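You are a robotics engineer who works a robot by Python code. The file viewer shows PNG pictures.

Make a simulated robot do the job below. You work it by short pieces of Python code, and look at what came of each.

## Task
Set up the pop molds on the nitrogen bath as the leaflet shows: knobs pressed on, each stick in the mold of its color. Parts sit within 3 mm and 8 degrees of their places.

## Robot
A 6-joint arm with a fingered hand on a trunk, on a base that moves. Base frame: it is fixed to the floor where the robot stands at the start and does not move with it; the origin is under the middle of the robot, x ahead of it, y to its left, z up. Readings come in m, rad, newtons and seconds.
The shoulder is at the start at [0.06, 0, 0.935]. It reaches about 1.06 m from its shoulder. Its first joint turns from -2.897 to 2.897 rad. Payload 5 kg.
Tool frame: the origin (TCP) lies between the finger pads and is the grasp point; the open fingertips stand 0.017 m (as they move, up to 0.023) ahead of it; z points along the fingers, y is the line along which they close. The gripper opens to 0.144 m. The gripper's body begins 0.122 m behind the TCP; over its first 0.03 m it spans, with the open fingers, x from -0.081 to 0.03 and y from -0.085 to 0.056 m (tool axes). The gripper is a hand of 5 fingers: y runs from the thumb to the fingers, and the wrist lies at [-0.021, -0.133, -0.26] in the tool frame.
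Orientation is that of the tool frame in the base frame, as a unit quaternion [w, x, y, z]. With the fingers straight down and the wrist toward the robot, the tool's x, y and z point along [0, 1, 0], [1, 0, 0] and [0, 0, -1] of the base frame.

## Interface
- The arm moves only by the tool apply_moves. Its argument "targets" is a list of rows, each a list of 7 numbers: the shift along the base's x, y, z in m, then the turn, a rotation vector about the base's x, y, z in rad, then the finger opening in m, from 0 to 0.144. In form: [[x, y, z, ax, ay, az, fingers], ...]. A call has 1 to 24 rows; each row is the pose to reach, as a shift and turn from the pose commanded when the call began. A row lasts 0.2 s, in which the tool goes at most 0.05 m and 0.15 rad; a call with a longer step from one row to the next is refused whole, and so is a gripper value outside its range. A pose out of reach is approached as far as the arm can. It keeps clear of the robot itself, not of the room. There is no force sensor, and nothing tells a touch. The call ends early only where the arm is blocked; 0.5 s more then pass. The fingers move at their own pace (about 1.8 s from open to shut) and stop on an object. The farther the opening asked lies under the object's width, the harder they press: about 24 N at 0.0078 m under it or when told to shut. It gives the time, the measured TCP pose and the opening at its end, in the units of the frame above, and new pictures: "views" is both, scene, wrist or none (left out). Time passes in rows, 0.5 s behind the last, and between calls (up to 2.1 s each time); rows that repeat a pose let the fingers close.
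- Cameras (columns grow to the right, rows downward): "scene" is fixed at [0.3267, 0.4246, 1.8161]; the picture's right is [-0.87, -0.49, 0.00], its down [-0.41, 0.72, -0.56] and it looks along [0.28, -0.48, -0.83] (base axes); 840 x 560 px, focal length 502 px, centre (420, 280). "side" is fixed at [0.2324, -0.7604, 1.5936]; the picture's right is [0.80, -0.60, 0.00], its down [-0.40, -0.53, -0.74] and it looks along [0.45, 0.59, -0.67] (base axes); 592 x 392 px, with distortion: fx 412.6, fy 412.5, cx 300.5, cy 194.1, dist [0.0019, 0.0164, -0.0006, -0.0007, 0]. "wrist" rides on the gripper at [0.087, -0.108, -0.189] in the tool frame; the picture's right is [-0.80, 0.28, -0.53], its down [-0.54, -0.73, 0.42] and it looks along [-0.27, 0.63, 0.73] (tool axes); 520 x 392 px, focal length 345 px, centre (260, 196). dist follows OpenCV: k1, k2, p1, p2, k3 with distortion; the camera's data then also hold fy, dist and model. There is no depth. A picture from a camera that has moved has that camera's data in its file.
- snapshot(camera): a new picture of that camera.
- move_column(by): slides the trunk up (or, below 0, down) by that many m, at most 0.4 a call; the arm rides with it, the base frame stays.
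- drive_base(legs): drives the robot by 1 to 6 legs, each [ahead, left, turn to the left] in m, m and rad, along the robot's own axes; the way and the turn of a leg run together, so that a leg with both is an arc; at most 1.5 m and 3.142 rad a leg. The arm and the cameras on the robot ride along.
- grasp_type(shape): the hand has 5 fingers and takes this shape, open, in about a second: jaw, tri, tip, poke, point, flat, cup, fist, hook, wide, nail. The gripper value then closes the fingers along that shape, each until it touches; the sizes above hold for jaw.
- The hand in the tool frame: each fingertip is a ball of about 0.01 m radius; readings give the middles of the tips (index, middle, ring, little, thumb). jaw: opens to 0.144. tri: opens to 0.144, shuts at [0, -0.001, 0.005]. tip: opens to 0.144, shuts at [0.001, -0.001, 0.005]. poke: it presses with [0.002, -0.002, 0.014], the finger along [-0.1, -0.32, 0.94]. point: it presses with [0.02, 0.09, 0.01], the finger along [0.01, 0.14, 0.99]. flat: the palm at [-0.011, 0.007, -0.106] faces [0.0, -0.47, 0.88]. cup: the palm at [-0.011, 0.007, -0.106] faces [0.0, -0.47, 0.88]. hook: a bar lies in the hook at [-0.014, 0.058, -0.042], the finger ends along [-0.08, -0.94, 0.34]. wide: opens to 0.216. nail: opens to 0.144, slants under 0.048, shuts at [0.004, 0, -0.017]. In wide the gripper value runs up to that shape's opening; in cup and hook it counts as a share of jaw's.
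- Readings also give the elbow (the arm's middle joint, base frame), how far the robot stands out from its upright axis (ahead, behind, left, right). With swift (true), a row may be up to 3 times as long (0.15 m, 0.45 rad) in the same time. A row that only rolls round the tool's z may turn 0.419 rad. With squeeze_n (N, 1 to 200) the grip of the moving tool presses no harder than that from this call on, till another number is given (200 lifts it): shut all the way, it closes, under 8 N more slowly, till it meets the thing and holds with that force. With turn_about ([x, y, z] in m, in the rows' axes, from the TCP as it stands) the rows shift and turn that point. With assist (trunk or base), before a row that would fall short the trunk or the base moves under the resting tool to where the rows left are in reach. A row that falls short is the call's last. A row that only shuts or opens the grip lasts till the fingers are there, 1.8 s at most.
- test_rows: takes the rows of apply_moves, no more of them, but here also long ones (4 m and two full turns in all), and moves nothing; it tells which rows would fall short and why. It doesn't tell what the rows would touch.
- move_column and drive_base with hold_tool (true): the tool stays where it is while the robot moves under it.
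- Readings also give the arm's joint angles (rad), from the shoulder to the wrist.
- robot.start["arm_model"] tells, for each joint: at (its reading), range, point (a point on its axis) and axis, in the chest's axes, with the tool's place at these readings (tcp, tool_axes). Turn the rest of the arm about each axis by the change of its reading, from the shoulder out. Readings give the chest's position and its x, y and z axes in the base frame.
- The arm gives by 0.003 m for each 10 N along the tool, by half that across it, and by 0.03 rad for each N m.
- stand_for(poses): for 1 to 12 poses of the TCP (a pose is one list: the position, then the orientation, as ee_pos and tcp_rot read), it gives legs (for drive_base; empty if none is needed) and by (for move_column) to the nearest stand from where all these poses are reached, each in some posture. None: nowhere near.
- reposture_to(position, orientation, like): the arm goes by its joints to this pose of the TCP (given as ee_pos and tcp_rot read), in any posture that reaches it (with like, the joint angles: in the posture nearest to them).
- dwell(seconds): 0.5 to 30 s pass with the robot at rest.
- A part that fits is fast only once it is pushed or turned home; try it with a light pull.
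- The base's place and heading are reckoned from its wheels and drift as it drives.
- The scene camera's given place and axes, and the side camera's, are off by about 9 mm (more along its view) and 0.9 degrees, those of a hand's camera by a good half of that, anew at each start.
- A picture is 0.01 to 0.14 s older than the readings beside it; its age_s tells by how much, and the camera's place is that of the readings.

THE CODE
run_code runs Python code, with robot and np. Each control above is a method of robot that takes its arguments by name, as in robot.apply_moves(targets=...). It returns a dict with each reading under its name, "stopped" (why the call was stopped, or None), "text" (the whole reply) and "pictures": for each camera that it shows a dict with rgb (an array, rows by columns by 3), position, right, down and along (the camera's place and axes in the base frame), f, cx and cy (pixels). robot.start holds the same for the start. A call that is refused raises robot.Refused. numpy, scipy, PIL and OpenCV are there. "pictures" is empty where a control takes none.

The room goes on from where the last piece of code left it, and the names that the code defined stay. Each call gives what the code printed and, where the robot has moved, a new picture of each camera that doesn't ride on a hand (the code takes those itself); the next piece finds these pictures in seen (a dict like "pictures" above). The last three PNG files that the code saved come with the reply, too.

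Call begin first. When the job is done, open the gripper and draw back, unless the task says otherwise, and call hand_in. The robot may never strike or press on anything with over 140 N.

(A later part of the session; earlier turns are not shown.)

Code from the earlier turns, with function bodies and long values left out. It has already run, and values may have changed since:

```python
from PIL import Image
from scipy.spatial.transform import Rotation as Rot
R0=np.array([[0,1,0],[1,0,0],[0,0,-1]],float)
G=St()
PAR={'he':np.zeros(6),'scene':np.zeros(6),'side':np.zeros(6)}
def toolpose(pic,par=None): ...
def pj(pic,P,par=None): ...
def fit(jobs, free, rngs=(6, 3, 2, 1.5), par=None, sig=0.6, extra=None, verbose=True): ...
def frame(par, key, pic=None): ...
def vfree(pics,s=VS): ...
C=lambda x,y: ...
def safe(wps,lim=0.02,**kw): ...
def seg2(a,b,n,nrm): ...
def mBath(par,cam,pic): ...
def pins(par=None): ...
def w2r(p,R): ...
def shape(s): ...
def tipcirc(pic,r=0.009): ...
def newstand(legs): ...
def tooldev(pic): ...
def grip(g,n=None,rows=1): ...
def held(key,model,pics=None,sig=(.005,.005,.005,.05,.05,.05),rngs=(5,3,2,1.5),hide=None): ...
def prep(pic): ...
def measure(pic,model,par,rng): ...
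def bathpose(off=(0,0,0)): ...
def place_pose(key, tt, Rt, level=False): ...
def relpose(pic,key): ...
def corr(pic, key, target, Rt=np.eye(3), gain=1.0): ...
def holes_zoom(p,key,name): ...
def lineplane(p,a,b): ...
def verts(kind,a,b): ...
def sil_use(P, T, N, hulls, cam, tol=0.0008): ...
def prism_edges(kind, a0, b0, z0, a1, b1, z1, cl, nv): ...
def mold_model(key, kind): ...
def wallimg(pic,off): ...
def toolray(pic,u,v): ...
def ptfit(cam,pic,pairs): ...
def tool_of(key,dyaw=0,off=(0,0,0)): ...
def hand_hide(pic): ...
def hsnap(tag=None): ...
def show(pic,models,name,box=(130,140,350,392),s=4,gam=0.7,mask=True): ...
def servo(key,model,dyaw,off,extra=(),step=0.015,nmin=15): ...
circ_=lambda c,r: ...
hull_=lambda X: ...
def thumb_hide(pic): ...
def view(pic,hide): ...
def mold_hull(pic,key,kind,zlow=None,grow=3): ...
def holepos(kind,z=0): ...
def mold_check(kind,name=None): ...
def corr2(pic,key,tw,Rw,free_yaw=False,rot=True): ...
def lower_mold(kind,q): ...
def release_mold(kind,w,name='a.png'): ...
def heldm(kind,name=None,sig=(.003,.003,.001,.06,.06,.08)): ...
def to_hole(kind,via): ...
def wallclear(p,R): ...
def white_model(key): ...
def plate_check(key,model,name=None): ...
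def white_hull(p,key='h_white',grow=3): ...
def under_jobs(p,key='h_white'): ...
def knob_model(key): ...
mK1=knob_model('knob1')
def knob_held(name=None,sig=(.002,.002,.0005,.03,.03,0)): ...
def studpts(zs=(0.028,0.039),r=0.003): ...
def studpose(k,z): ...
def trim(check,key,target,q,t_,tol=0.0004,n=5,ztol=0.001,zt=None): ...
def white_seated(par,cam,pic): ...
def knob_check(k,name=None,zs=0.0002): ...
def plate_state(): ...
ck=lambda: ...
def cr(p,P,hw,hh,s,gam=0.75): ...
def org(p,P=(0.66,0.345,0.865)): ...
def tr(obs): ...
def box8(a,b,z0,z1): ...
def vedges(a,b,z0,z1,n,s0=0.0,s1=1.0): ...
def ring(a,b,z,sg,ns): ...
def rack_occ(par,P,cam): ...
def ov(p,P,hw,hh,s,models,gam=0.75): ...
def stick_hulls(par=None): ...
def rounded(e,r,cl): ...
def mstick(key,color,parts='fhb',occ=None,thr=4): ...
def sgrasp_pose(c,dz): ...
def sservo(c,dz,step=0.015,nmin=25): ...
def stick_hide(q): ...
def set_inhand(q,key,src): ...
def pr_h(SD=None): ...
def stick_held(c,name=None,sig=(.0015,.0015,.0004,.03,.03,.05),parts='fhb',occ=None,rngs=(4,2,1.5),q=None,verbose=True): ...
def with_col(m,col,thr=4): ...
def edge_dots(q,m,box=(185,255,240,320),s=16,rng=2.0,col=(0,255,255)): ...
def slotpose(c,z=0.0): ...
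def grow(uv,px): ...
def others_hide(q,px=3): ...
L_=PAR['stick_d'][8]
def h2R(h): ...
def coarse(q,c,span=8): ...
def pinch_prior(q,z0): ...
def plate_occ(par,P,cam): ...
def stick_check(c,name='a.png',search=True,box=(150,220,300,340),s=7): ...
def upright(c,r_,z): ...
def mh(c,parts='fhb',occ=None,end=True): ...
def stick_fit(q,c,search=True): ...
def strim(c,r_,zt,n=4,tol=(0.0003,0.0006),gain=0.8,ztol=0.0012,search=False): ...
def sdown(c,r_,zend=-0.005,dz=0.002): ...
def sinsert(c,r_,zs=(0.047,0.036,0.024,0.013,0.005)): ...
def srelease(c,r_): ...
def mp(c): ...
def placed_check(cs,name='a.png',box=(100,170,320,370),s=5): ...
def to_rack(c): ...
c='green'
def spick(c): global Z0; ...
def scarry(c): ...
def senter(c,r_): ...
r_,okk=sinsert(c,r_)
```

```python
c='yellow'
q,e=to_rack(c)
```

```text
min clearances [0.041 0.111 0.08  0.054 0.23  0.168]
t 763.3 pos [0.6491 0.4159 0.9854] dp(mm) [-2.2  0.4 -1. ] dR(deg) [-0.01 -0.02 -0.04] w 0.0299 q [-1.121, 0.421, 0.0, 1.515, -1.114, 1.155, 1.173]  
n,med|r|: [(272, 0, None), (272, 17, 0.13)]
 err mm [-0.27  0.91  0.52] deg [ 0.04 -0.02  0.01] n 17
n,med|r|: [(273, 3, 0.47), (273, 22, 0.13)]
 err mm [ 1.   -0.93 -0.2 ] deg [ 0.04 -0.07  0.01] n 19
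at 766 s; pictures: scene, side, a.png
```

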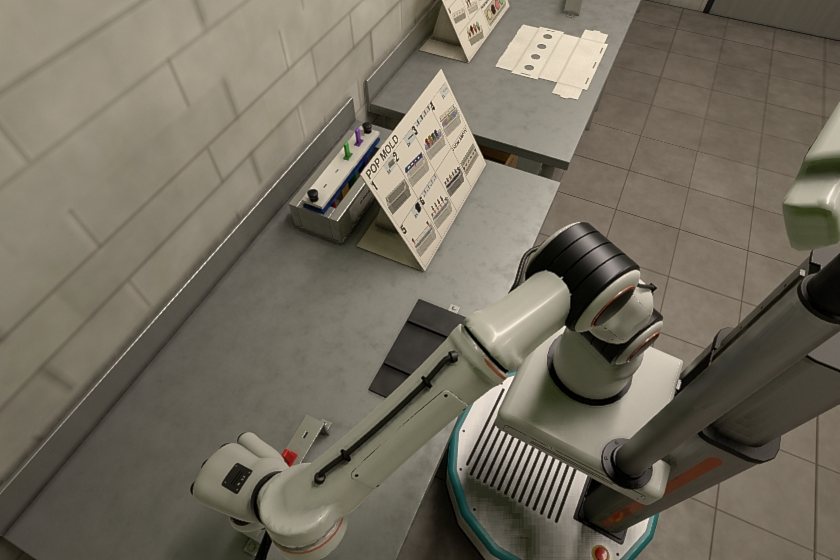

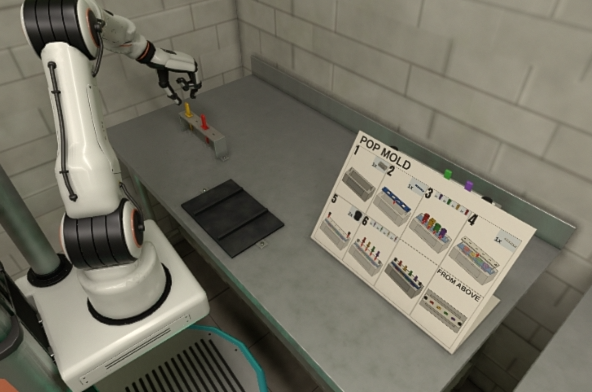

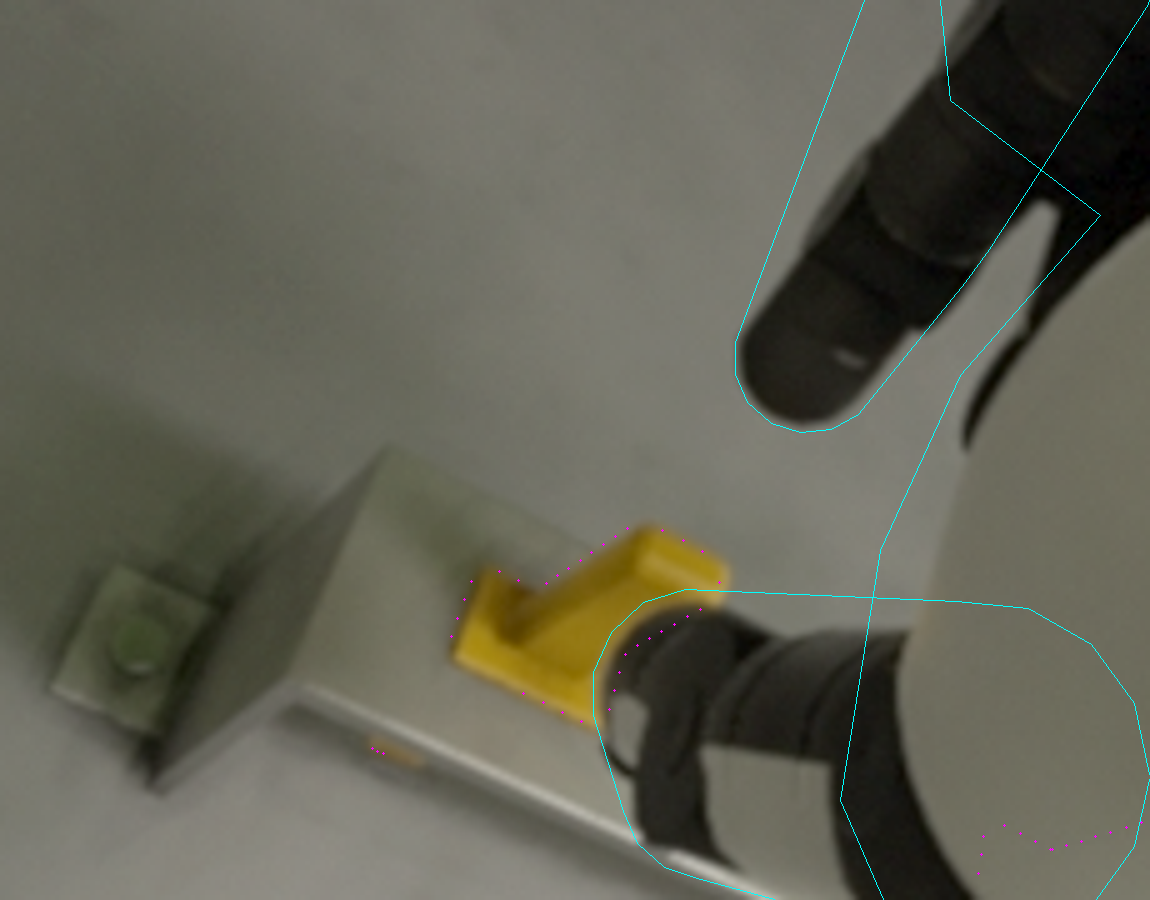

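```python
spick(c)
```

```text
n,med|r|: [(274, 0, None), (274, 19, 0.1)]
 err mm [-0.21  0.64 -0.67] deg [ 0.05 -0.06 -0.01] n 18
h_stick [ -3.1   -0.02 -34.23] [-0.05  4.91  3.2 ] tip [ -8.52  -0.07 -97.38] 
w 0.0192 tips [[0.001, 0.0137, 0.0032], [-0.0121, -0.0048, -0.0683], [-0.0357, -0.0096, -0.0795], [-0.0519, -0.0113, -0.0884], [-0.0001, -0.0172, 0.0033]] [ 0.0001 -0.0001 -0.0007]
w 0.0038 tips [[0.0022, 0.0099, 0.0061], [-0.0122, -0.005, -0.0815], [-0.0344, -0.009, -0.0911], [-0.0522, -0.0085, -0.0986], [0.0005, -0.0141, 0.0043]] [ 0.0001 -0.0001 -0.0007]
w 0.0043 tips [[0.0022, 0.0099, 0.0061], [-0.0117, -0.0032, -0.0833], [-0.0353, -0.0061, -0.0932], [-0.0517, -0.0076, -0.1011], [0.0005, -0.0141, 0.0043]] [ 0.0001 -0.0001 -0.0007]
Z0 0.029005667545502718
n 11 0.0043
n,med|r|: [(276, 47, 0.07)]
[1.15 0.5  0.  ] 0.0048
h_stick [ -3.72   1.59 -33.61] [-0.14  4.85  2.38] tip [ -9.08   1.43 -96.78]
at 776 s; pictures: scene, side, a.png, b.png
```

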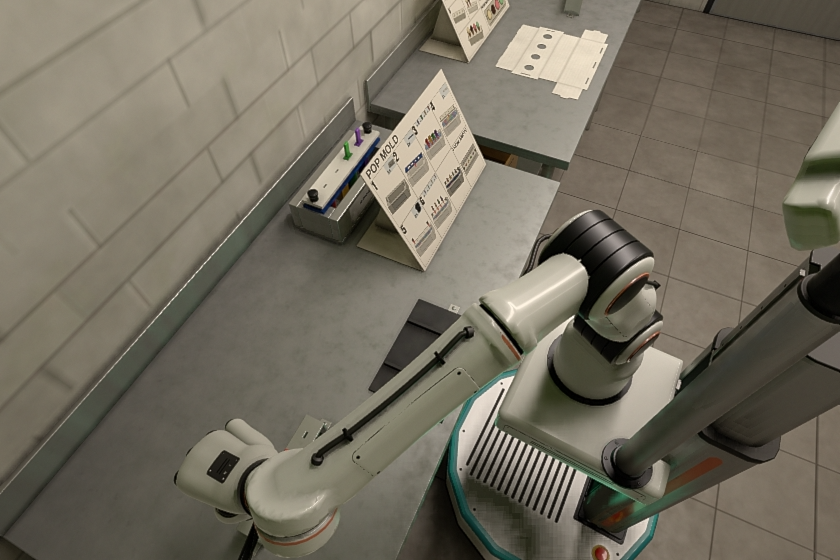

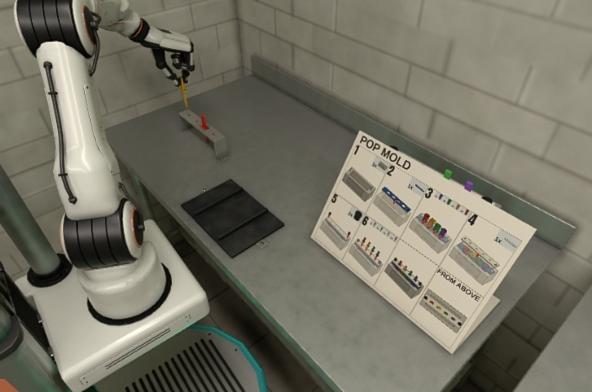

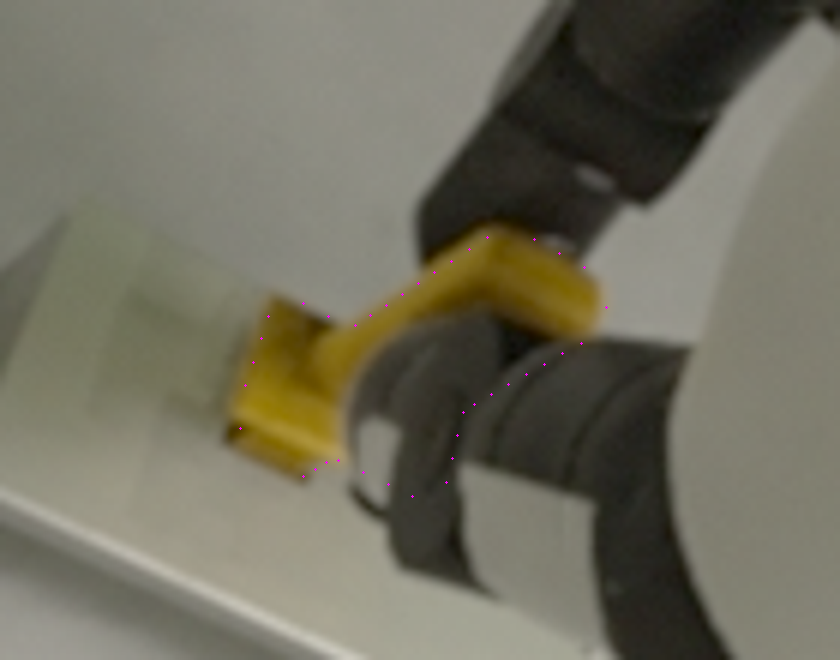

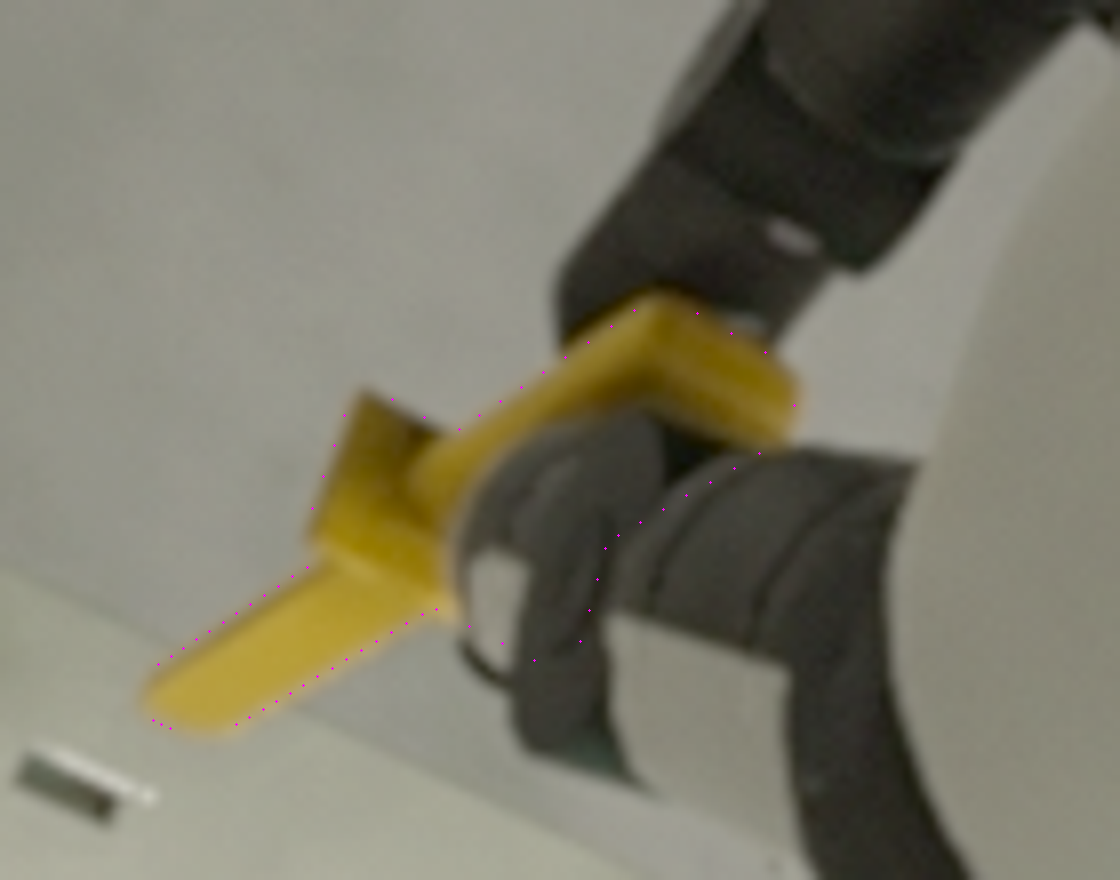

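```python
r_=scarry(c)
Image.fromarray(edge_dots(view(r_[0],stick_hide(r_[0])),mh(c),(170,265,240,325),14)).save('b.png')
```

```text
[ 0.9767 -0.3035  1.0402] [ 0.2408 -4.8634  2.3874]
min clearances [0.04  0.125 0.09  0.055 0.236 0.175]
t 786.1 pos [ 0.9759 -0.3044  1.0387] dp(mm) [-0.8 -0.9 -1.5] dR(deg) [ 0.01 -0.41  0.04] w 0.0048 q [0.339, 0.48, 0.0, 1.297, 0.178, 0.817, -0.801]  
w 0.0048 [ 1.13 -1.    0.  ] h_stick [ -4.1    1.42 -33.83] [-0.4   4.65  1.68] tip [ -9.24   0.97 -97.01] 
 tip [-0.2  -1.06 18.44] at plate [-0.2  -1.06] flange [-0.77 -0.67 81.83] deg [-0.35 -0.51 -0.68] give -1.70 n 24 53 43
w 0.0048 [ 1.12 -0.5   0.  ] h_stick [ -4.07   1.38 -33.86] [-0.68  4.19  1.05] tip [ -8.71   0.63 -97.08] 
 tip [-0.44  0.08 13.35] at plate [-0.44  0.08] flange [-0.61  0.57 76.74] deg [-0.44 -0.16 -0.84] give -1.32 n 21 54 46
at 788 s; pictures: scene, side, a.png, b.png
```

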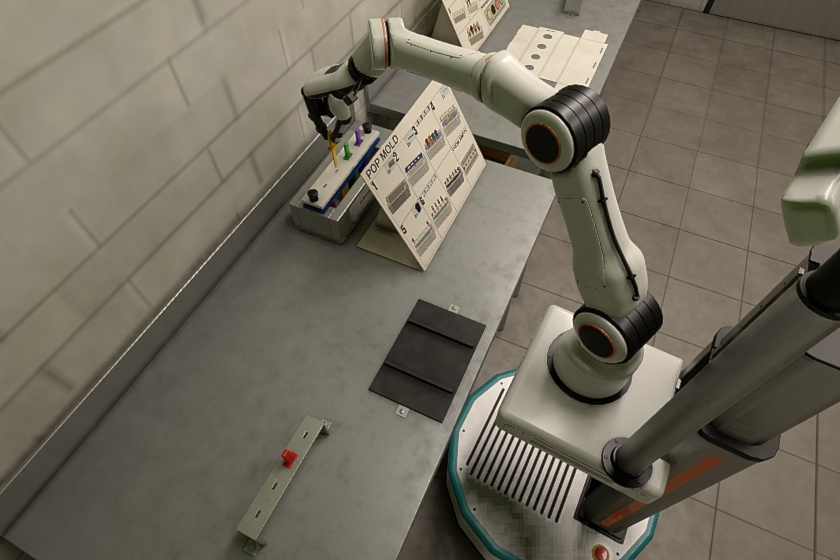

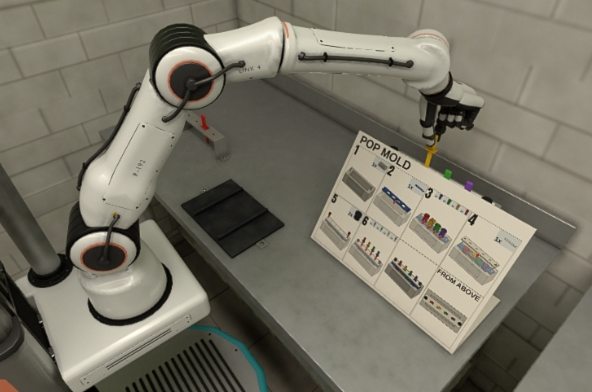

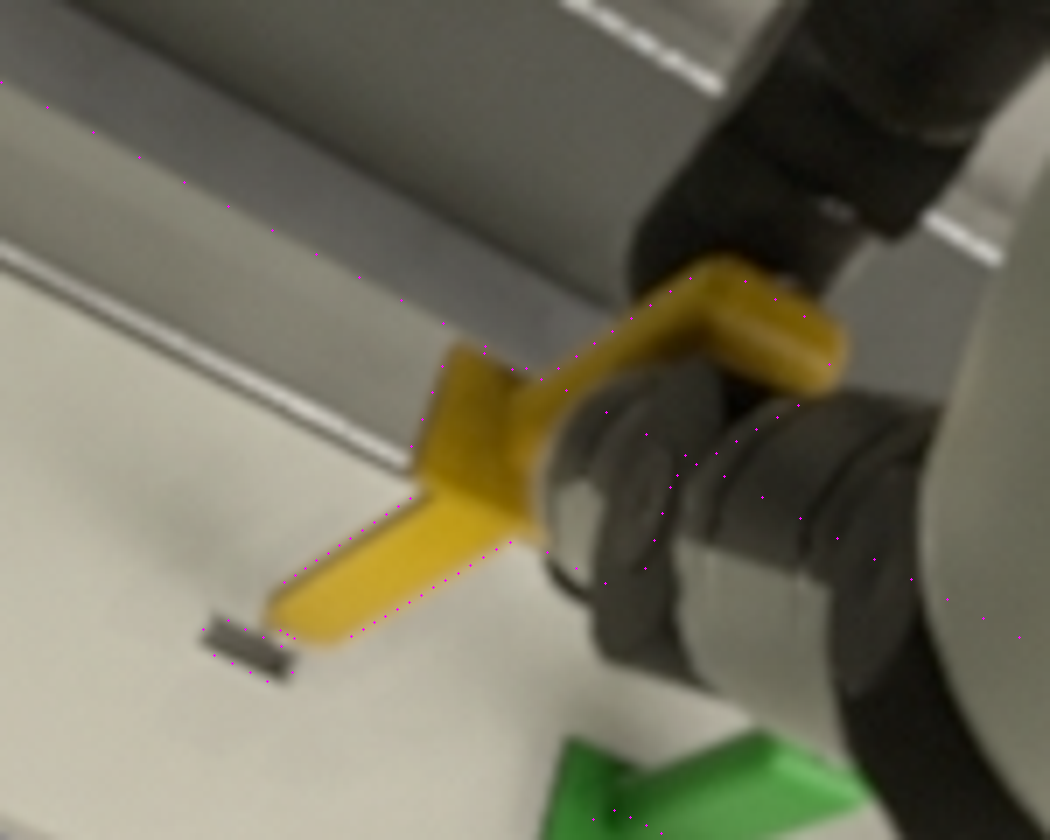

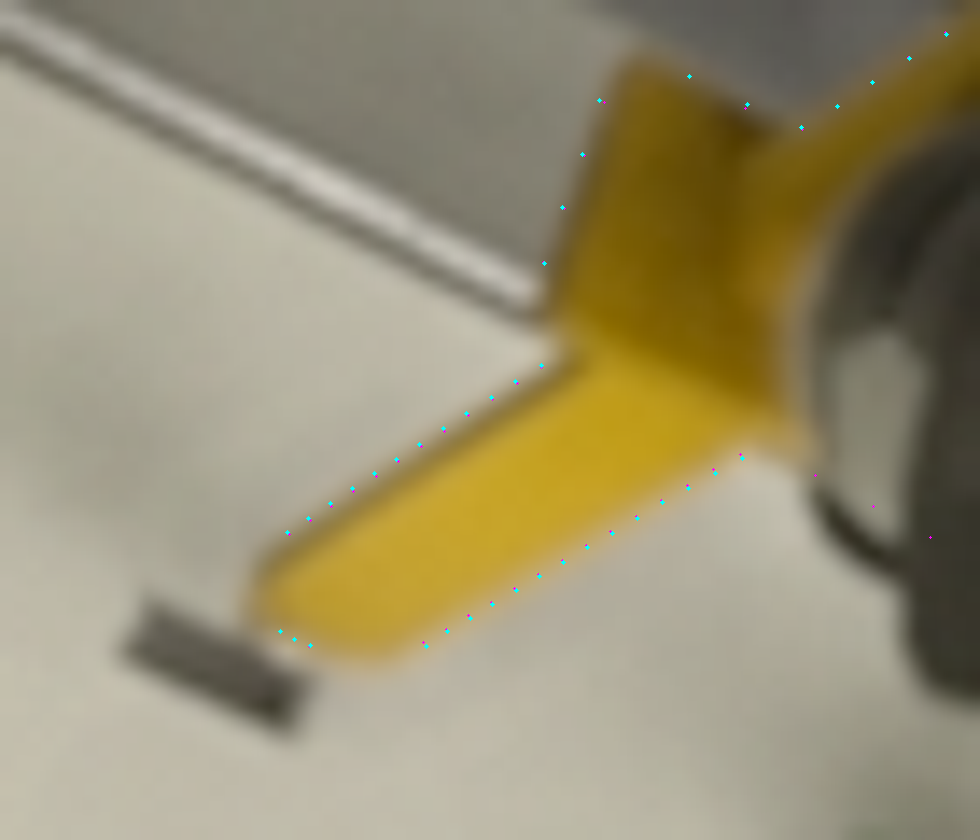

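```python
PAR['h_stick']=np.array([-0.0041,0.00142,-0.0338,*np.radians([-0.4,4.65,1.5])])
r_=stick_check(c,search=False)
r_,okk=senter(c,r_)
```

```text
w 0.0048 None h_stick [ -4.12   1.45 -33.8 ] [-0.4   4.66  1.47] tip [ -9.27   1.01 -96.98] 
 tip [-0.99  0.47 13.4 ] at plate [-0.99  0.47] flange [-0.65  0.63 76.79] deg [-0.14  0.31 -0.42] give -1.34 n 21 54 37
w 0.0048 None h_stick [ -4.13   1.45 -33.79] [-0.39  4.67  1.44] tip [ -9.29   1.02 -96.97] 
 tip [-0.95 -0.78  7.2 ] at plate [-0.95 -0.78] flange [-0.6  -0.66 70.59] deg [-0.12  0.32 -0.46] give -1.14 n 18 54 37
w 0.0048 None h_stick [ -4.12   1.44 -33.79] [-0.37  4.69  1.4 ] tip [ -9.3    1.03 -96.97] 
 tip [0.52 0.57 1.88] at plate [0.52 0.57] flange [ 0.88  0.67 65.27] deg [-0.1   0.32 -0.46] give -2.26 n 15 55 37
w 0.0048 None h_stick [ -4.14   1.47 -33.79] [-0.37  4.7   1.37] tip [ -9.33   1.06 -96.97] 
 tip [0.42 0.07 3.25] at plate [0.42 0.07] flange [ 0.78  0.24 66.64] deg [-0.16  0.33 -0.51] give -2.01 n 15 53 37
w 0.0048 None h_stick [ -4.11   1.46 -33.78] [-0.37  4.72  1.34] tip [ -9.32   1.05 -96.96] 
 tip [ 0.2  -0.35  1.54] at plate [ 0.2  -0.35] flange [ 0.58 -0.22 64.93] deg [-0.11  0.34 -0.54] give -1.72 n 15 55 37
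w 0.0048 None h_stick [ -4.09   1.45 -33.78] [-0.36  4.73  1.31] tip [ -9.32   1.05 -96.95] 
 tip [ 0.35 -0.16 -0.37] at plate [ 0.35 -0.16] flange [ 0.77 -0.09 63.02] deg [-0.06  0.39 -0.55] give -1.64 n 15 55 37
w 0.0048 None h_stick [ -4.06   1.45 -33.77] [-0.36  4.75  1.28] tip [ -9.31   1.05 -96.94] 
 tip [-0.41  0.12 -2.02] at plate [-0.4   0.13] flange [ 0.03  0.22 61.37] deg [-0.09  0.4  -0.6 ] give -1.30 n 16 57 37
w 0.0049 None h_stick [ -4.     1.51 -33.77] [-0.35  4.77  1.25] tip [ -9.26   1.12 -96.94] 
 tip [-0.42 -0.35 -4.19] at plate [-0.39 -0.34] flange [ 0.   -0.21 59.2 ] deg [-0.13  0.38 -0.67] give -1.48 n 15 58 37
w 0.0049 None h_stick [ -3.94   1.76 -33.77] [-0.35  4.77  1.21] tip [ -9.21   1.38 -96.94] 
 tip [ 0.74 -0.27 -6.39] at plate [ 0.79 -0.26] flange [ 1.19 -0.15 57.  ] deg [-0.11  0.41 -0.66] give -1.69 n 15 55 36
True
at 796 s; pictures: scene, side, a.png, b.png
```

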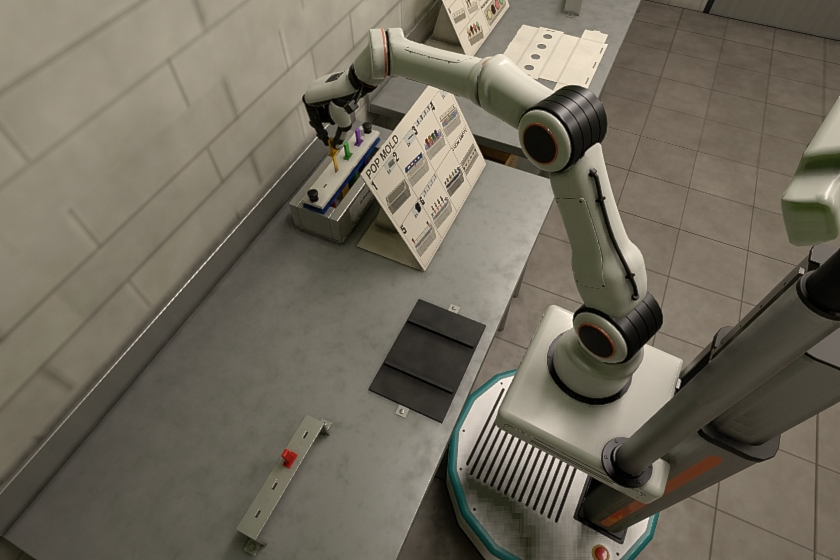

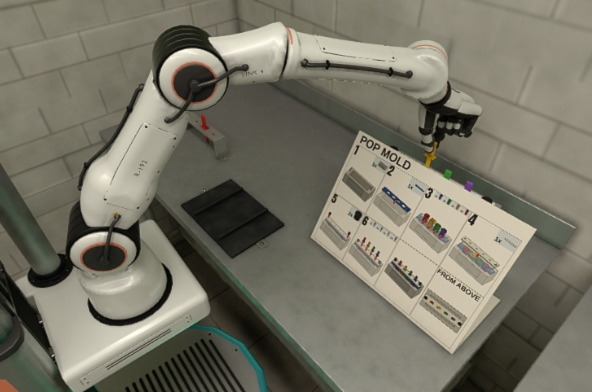

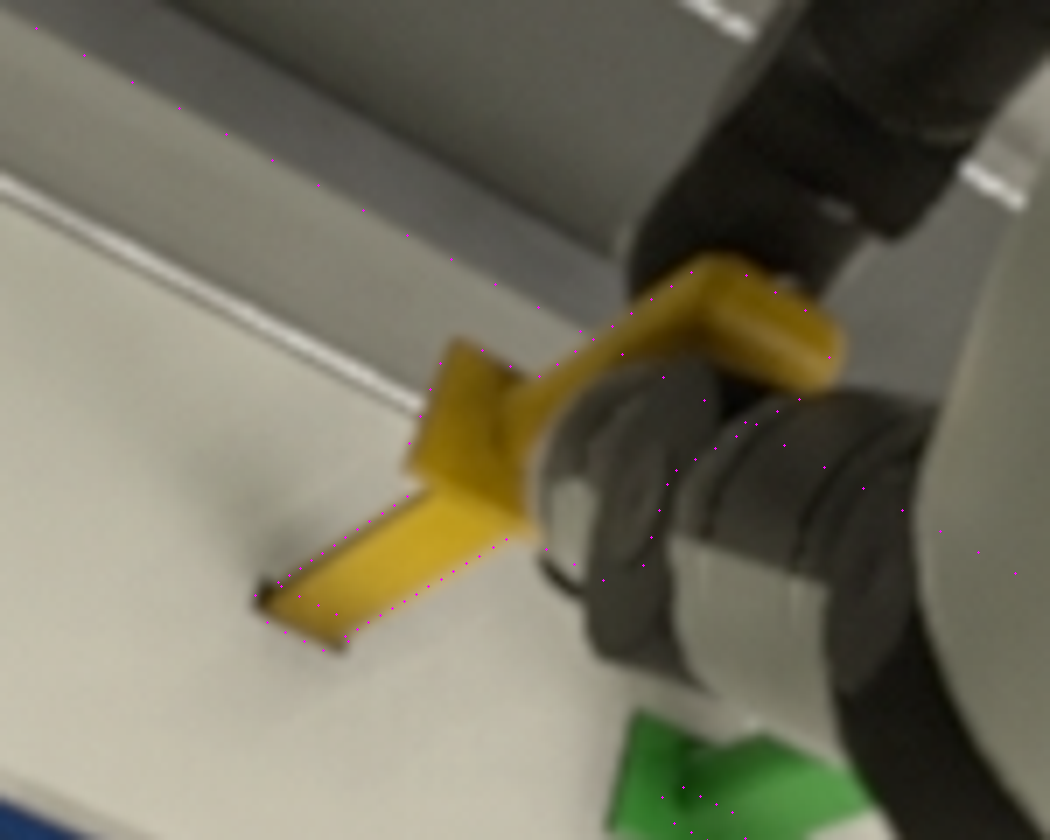

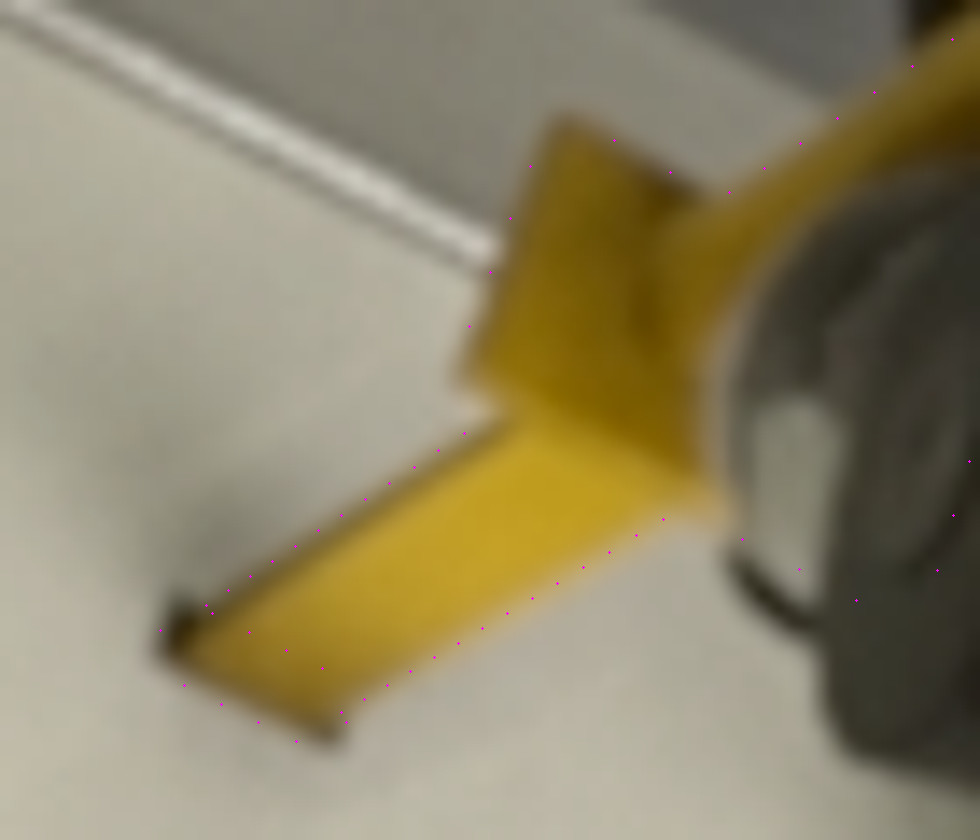

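```python
r_,okk=sinsert(c,r_);print(okk)
if okk: q=srelease(c,r_)
```

```text
w 0.0031 None h_stick [ -3.66   1.8  -33.76] [-0.21  4.7   1.19] tip [ -8.85   1.57 -96.93] 
 tip [ -0.36   0.83 -16.73] at plate [-0.37  0.75] flange [-0.42  0.52 46.66] deg [ 0.27 -0.05 -0.17] give -2.07 n 15 58 30
w 0.0031 None h_stick [ -3.55   1.72 -33.74] [-0.17  4.69  1.18] tip [ -8.74   1.53 -96.92] 
 tip [  0.18  -0.07 -27.08] at plate [ 0.15 -0.24] flange [ 0.12 -0.47 36.31] deg [ 0.36 -0.05  0.26] give -1.78 n 16 58 25
w 0.0031 None h_stick [ -3.54   1.72 -33.74] [-0.15  4.69  1.17] tip [ -8.73   1.55 -96.92] 
 tip [ -0.76   0.46 -39.78] at plate [-0.8   0.22] flange [-0.83  0.07 23.61] deg [ 0.35 -0.06  0.24] give -2.17 n 15 60 14
w 0.0031 None h_stick [ -3.41   1.76 -33.74] [-0.13  4.69  1.16] tip [ -8.59   1.61 -96.91] 
 tip [  0.75  -0.64 -50.56] at plate [ 0.72 -1.01] flange [ 0.71 -1.1  12.83] deg [ 0.41 -0.04  0.25] give -2.37 n 16 60 9
w 0.0031 None h_stick [ -3.37   1.76 -33.73] [-0.09  4.66  1.15] tip [ -8.53   1.66 -96.91] 
 tip [  0.01   1.28 -57.59] at plate [-0.05  0.85] flange [-0.06  0.8   5.8 ] deg [ 0.43 -0.07  0.33] give -1.57 n 15 62 11
True
w 0.0031 None h_stick [ -3.33   1.73 -33.73] [-0.04  4.65  1.15] tip [ -8.47   1.68 -96.91] 
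 tip [  0.29   0.55 -62.31] at plate [0.19 0.  ] flange [ 0.19 -0.01  1.08] deg [ 0.5  -0.09  0.36] give -1.10 n 15 61 12
w 0.0291 tips [[0.0006, 0.0264, 0.0054], [-0.0116, -0.006, -0.0683], [-0.0358, -0.0091, -0.0791], [-0.052, -0.0108, -0.088], [0.0006, -0.0273, 0.0041]] [-0.0007 -0.001   0.0012]
n,med|r|: [(294, 16, 0.16), (294, 65, 0.06)]
n,med|r|: [(294, 23, 0.12)]
yellow rel slot mm [ 0.1  -0.42  0.8 ] deg [ 0.8   1.45 -2.04]
at 809 s; pictures: scene, side, a.png
```

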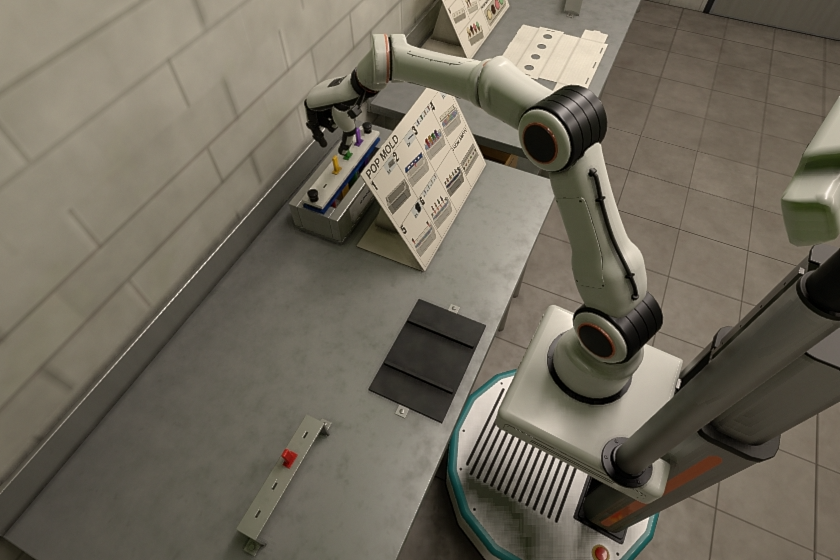

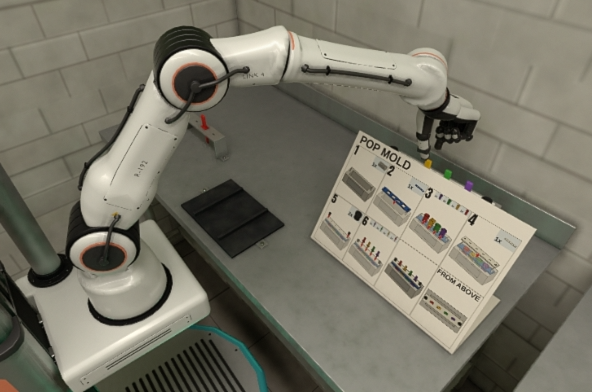

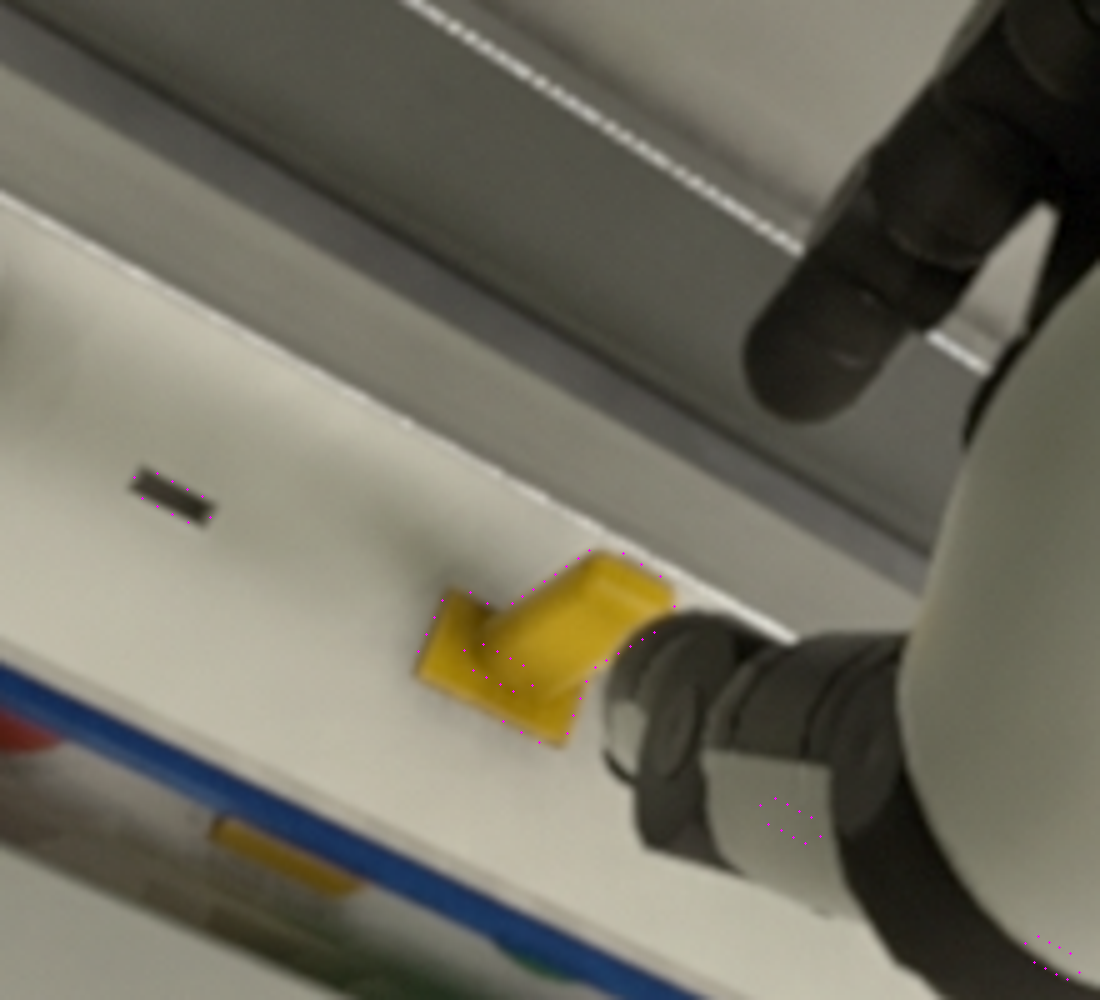

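```python
c='red'
q,e=to_rack(c)
```

```text
min clearances [0.04  0.108 0.075 0.054 0.234 0.172]
t 814.2 pos [0.6552 0.3137 0.9882] dp(mm) [-2.8 -1.6  0.9] dR(deg) [ 0.08 -0.09  0.17] w 0.0291 q [-1.019, 0.19, 0.0, 1.826, -1.103, 1.012, 1.213]  
n,med|r|: [(295, 20, 0.18)]
 err mm [-0.7  -0.57  0.17] deg [ 0.02 -0.11  0.18] n 20
n,med|r|: [(296, 17, 0.19)]
 err mm [-0.5  -1.17 -0.47] deg [-0.01 -0.08  0.13] n 17
at 817 s; pictures: scene, side, a.png
```

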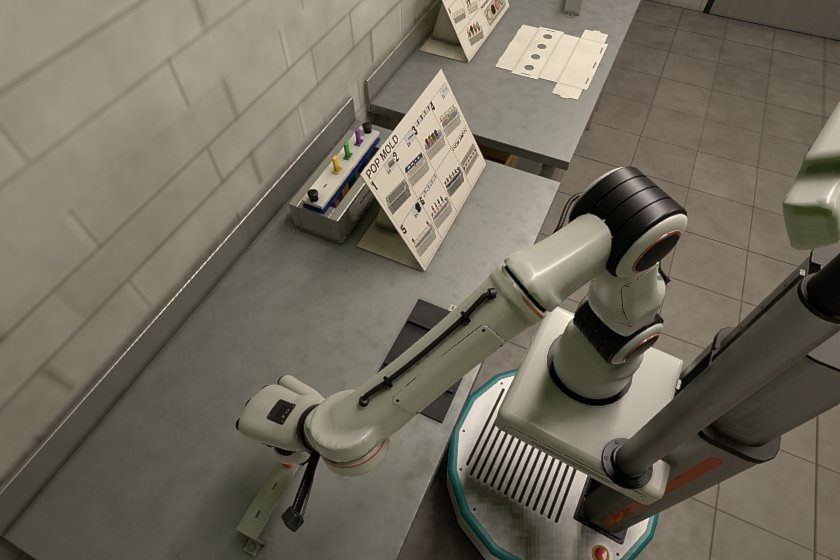

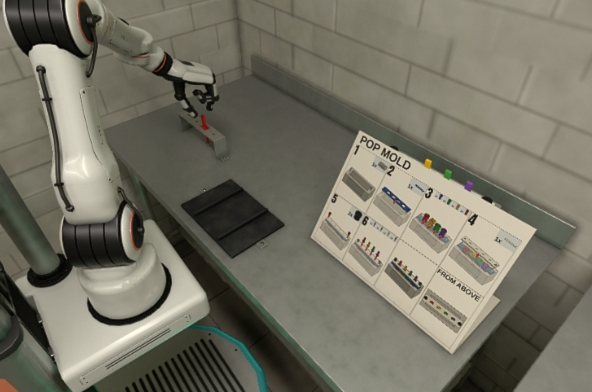

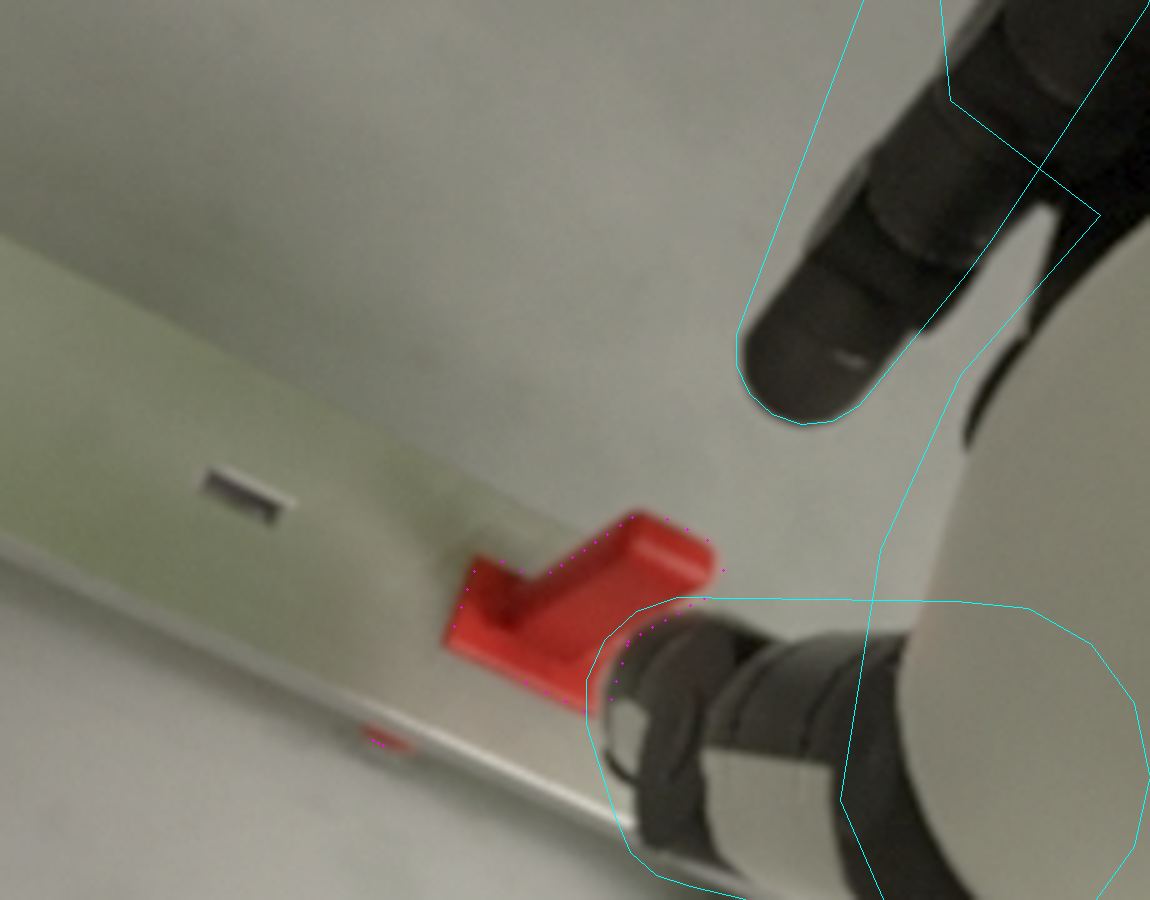

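```python
spick(c)
```

```text
n,med|r|: [(297, 22, 0.19)]
 err mm [-0.54  0.19  0.38] deg [ 0.05 -0.09  0.13] n 22
h_stick [ -2.87   0.42 -35.31] [0.24 5.25 3.05] tip [ -8.66   0.69 -98.43] 
w 0.0153 tips [[0.0018, 0.0117, 0.0044], [-0.0116, -0.0049, -0.0721], [-0.0359, -0.0095, -0.0832], [-0.0507, -0.0115, -0.0911], [0.0013, -0.0155, 0.0033]] [-0.001  -0.0006 -0.0003]
w 0.0031 tips [[0.0022, 0.0118, 0.0062], [-0.0116, -0.0049, -0.082], [-0.0367, -0.0075, -0.0915], [-0.0519, -0.0082, -0.0992], [-0.0006, -0.0141, 0.0038]] [-0.001  -0.0006 -0.0003]
w 0.0037 tips [[0.0022, 0.0118, 0.0062], [-0.0117, -0.0032, -0.0834], [-0.0353, -0.0068, -0.0936], [-0.0522, -0.0081, -0.101], [-0.0001, -0.0123, 0.0043]] [-0.001  -0.0006 -0.0003]
Z0 0.03016844942098326
n 15 0.0037
n,med|r|: [(299, 50, 0.06)]
[1.24 0.   0.  ] 0.0038
h_stick [ -3.52   1.4  -35.35] [-0.51  4.72  2.38] tip [ -8.74   0.84 -98.52]
at 828 s; pictures: scene, side, a.png, b.png
```

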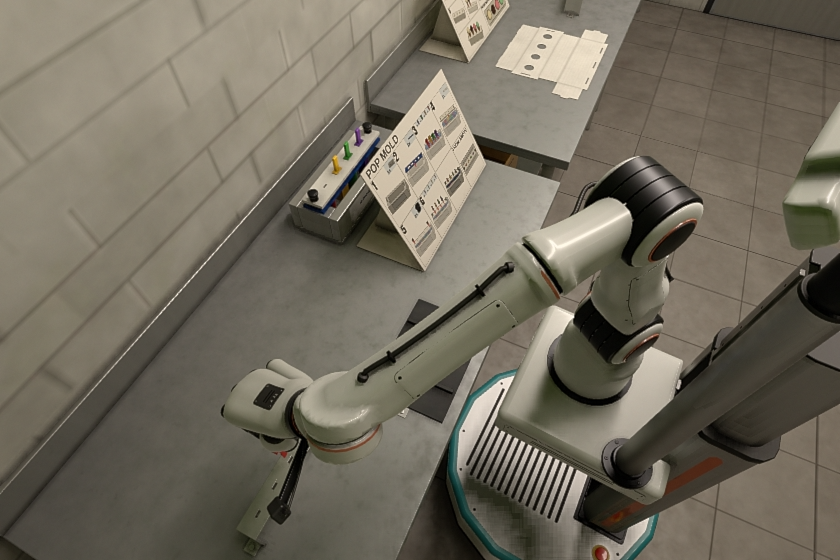

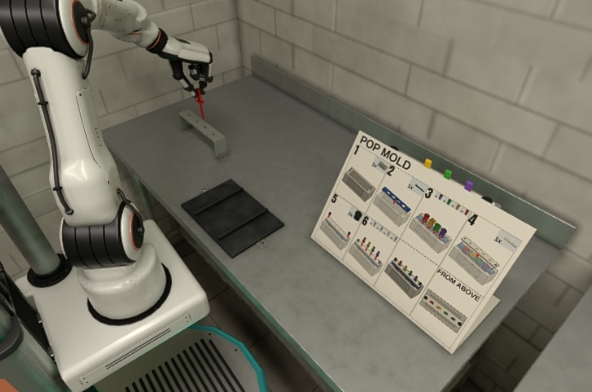

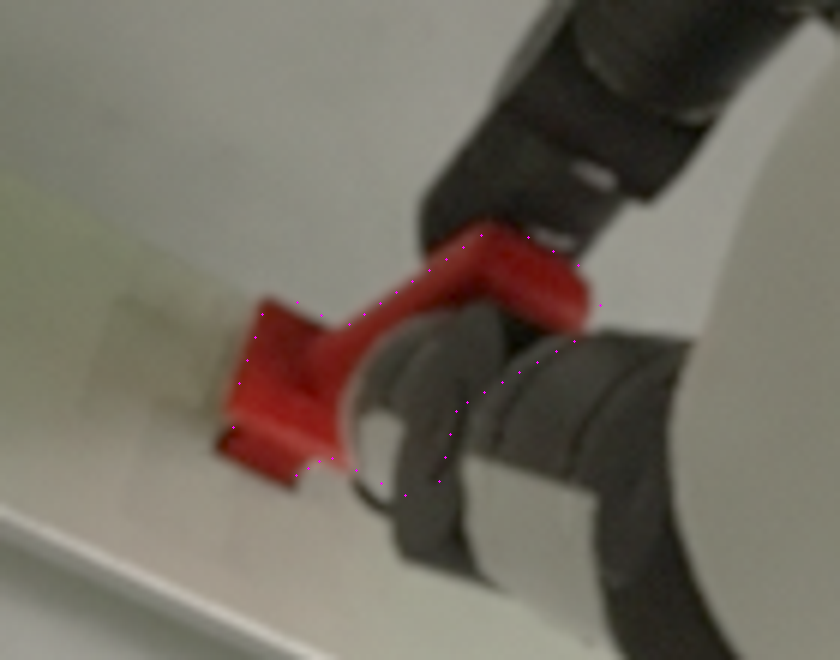

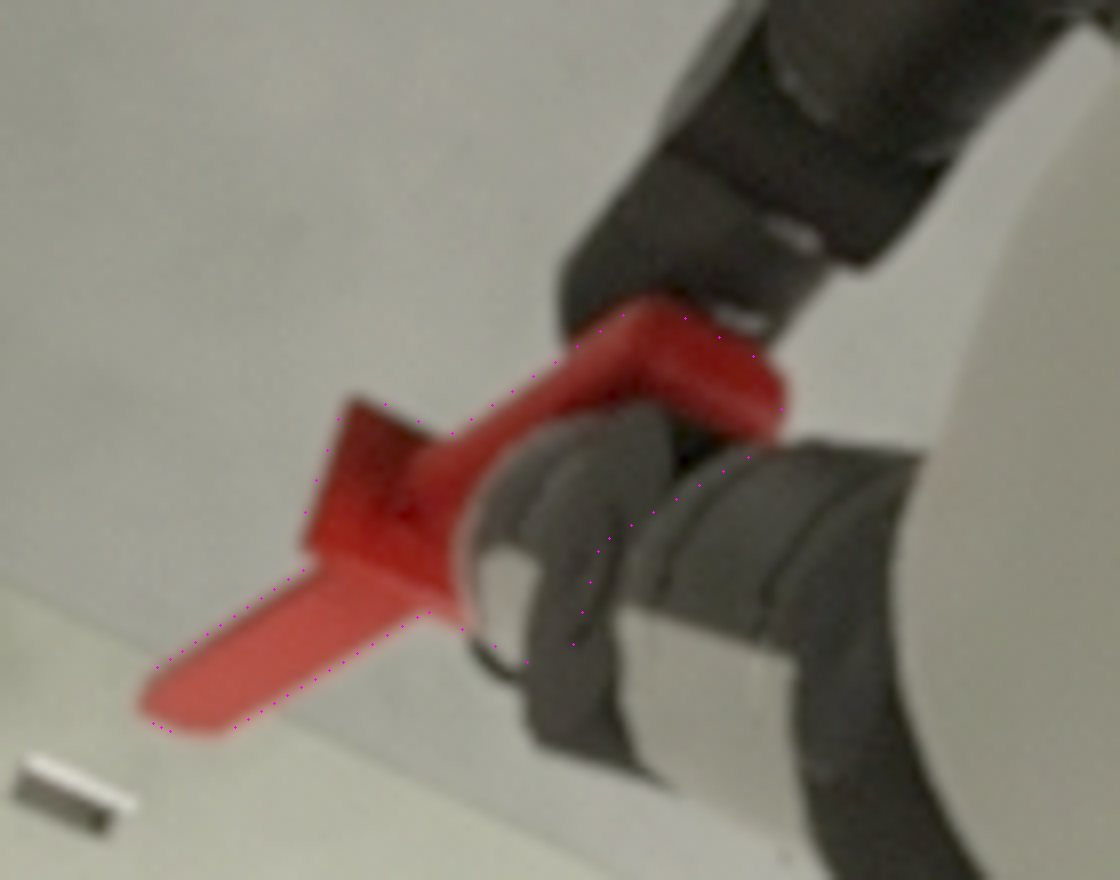

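```python
def stick_check(c,name='a.png',search=True,box=(120,200,300,345),s=6):
    q=hsnap('stick');q['occ']=['blue','white']
    t,R=frame(PAR,'h_stick',q);sh=[grow(pj(q,h@R.T+t),5) for h in stick_hulls()]
    qp=view(q,q['hide']+others_hide(q)+sh);qk=view(q,q['hide']+sh)
    fit([(qp,white_seated),(qp,mBath),(qk,mK1)],vfree([q],[0.001,0.001,0.0007]+[0.0015]*3),rngs=(4,2,1.5),verbose=False)
    n1=len(measure(qp,white_seated,PAR,1.5)[0]);n2=len(measure(qp,mBath,PAR,1.5)[0]);nk=len(measure(qk,mK1,PAR,1.5)[0])
    qm,m,b=stick_fit(q,c,search);n3=len(measure(qm,m,PAR,1.5)[0]);print('w',q['gripper_width'],None if b is None else np.round(b,2),end=' ');pr_h()
    t,R=frame(PAR,'h_stick',q);ts,Rs=slotpose(c);o=(t-ts)@Rs;Rr=Rs.T@R;tip=o+Rr@np.array([0,0,-PAR['stick_d'][8]])
    cross=o-Rr[:,2]*o[2]/Rr[2,2] if tip[2]<0 else tip
    give=toolpose(q)[0][2]-q['cp'][2]
    print(' tip',np.round(tip*1000,2),'at plate',np.round(cross[:2]*1000,2),'flange',np.round(o*1000,2),'deg',np.round(np.degrees(Rot.from_matrix(Rr).as_rotvec()),2),'give %.2f'%(give*1000),'n',n1,n2,nk,n3)
    if name: show(qp,[m,white_seated,mBath,mK1],name,box,s,0.8,False)
    return q,tip,o,Rr,give
pw,Rw=place_pose('h_stick',*slotpose(c,L_+0.02));p,R=w2r(pw,Rw)
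pl=p+[0,0,0.026];z=pl[2]
safe([(G.p+[0,0,0.05],G.R),((0.80,0.12,z),R),((0.93,-0.04,z),R),((0.968,-0.14,z),R),(pl,R),(p,R)],step=0.025,settle=1.0)
r_=stick_check(c)
r_=upright(c,r_,0.017)
Image.fromarray(edge_dots(view(r_[0],[]),white_seated,(165,275,235,330),14)).save('b.png')
```

```text
min clearances [0.04  0.131 0.092 0.057 0.238 0.176]
t 836.5 pos [ 0.9705 -0.2469  1.0411] dp(mm) [-1.1 -1.1 -0.8] dR(deg) [ 0.21 -0.13  0.06] w 0.0023 q [0.253, 0.415, 0.0, 1.388, 0.133, 0.761, -0.674]  
w 0.0023 [ 1.09 -0.5  -1.  ] h_stick [ -2.92   1.6  -35.32] [-0.42  4.02  2.13] tip [ -7.36   1.14 -98.55] 
 tip [-0.13 -0.18 18.03] at plate [-0.13 -0.18] flange [-1.1  -0.46 81.41] deg [ 0.26 -0.88 -0.19] give -2.46 n 8 36 67 49
w 0.0023 [ 1.1 -0.5  0. ] h_stick [ -3.01   1.67 -35.33] [-0.51  3.92  1.81] tip [ -7.35   1.11 -98.57] 
 tip [ 0.18  0.15 17.4 ] at plate [0.18 0.15] flange [ 0.13  0.48 80.79] deg [-0.3  -0.05 -0.56] give -2.04 n 9 44 65 47
at 838 s; pictures: scene, side, a.png, b.png
```

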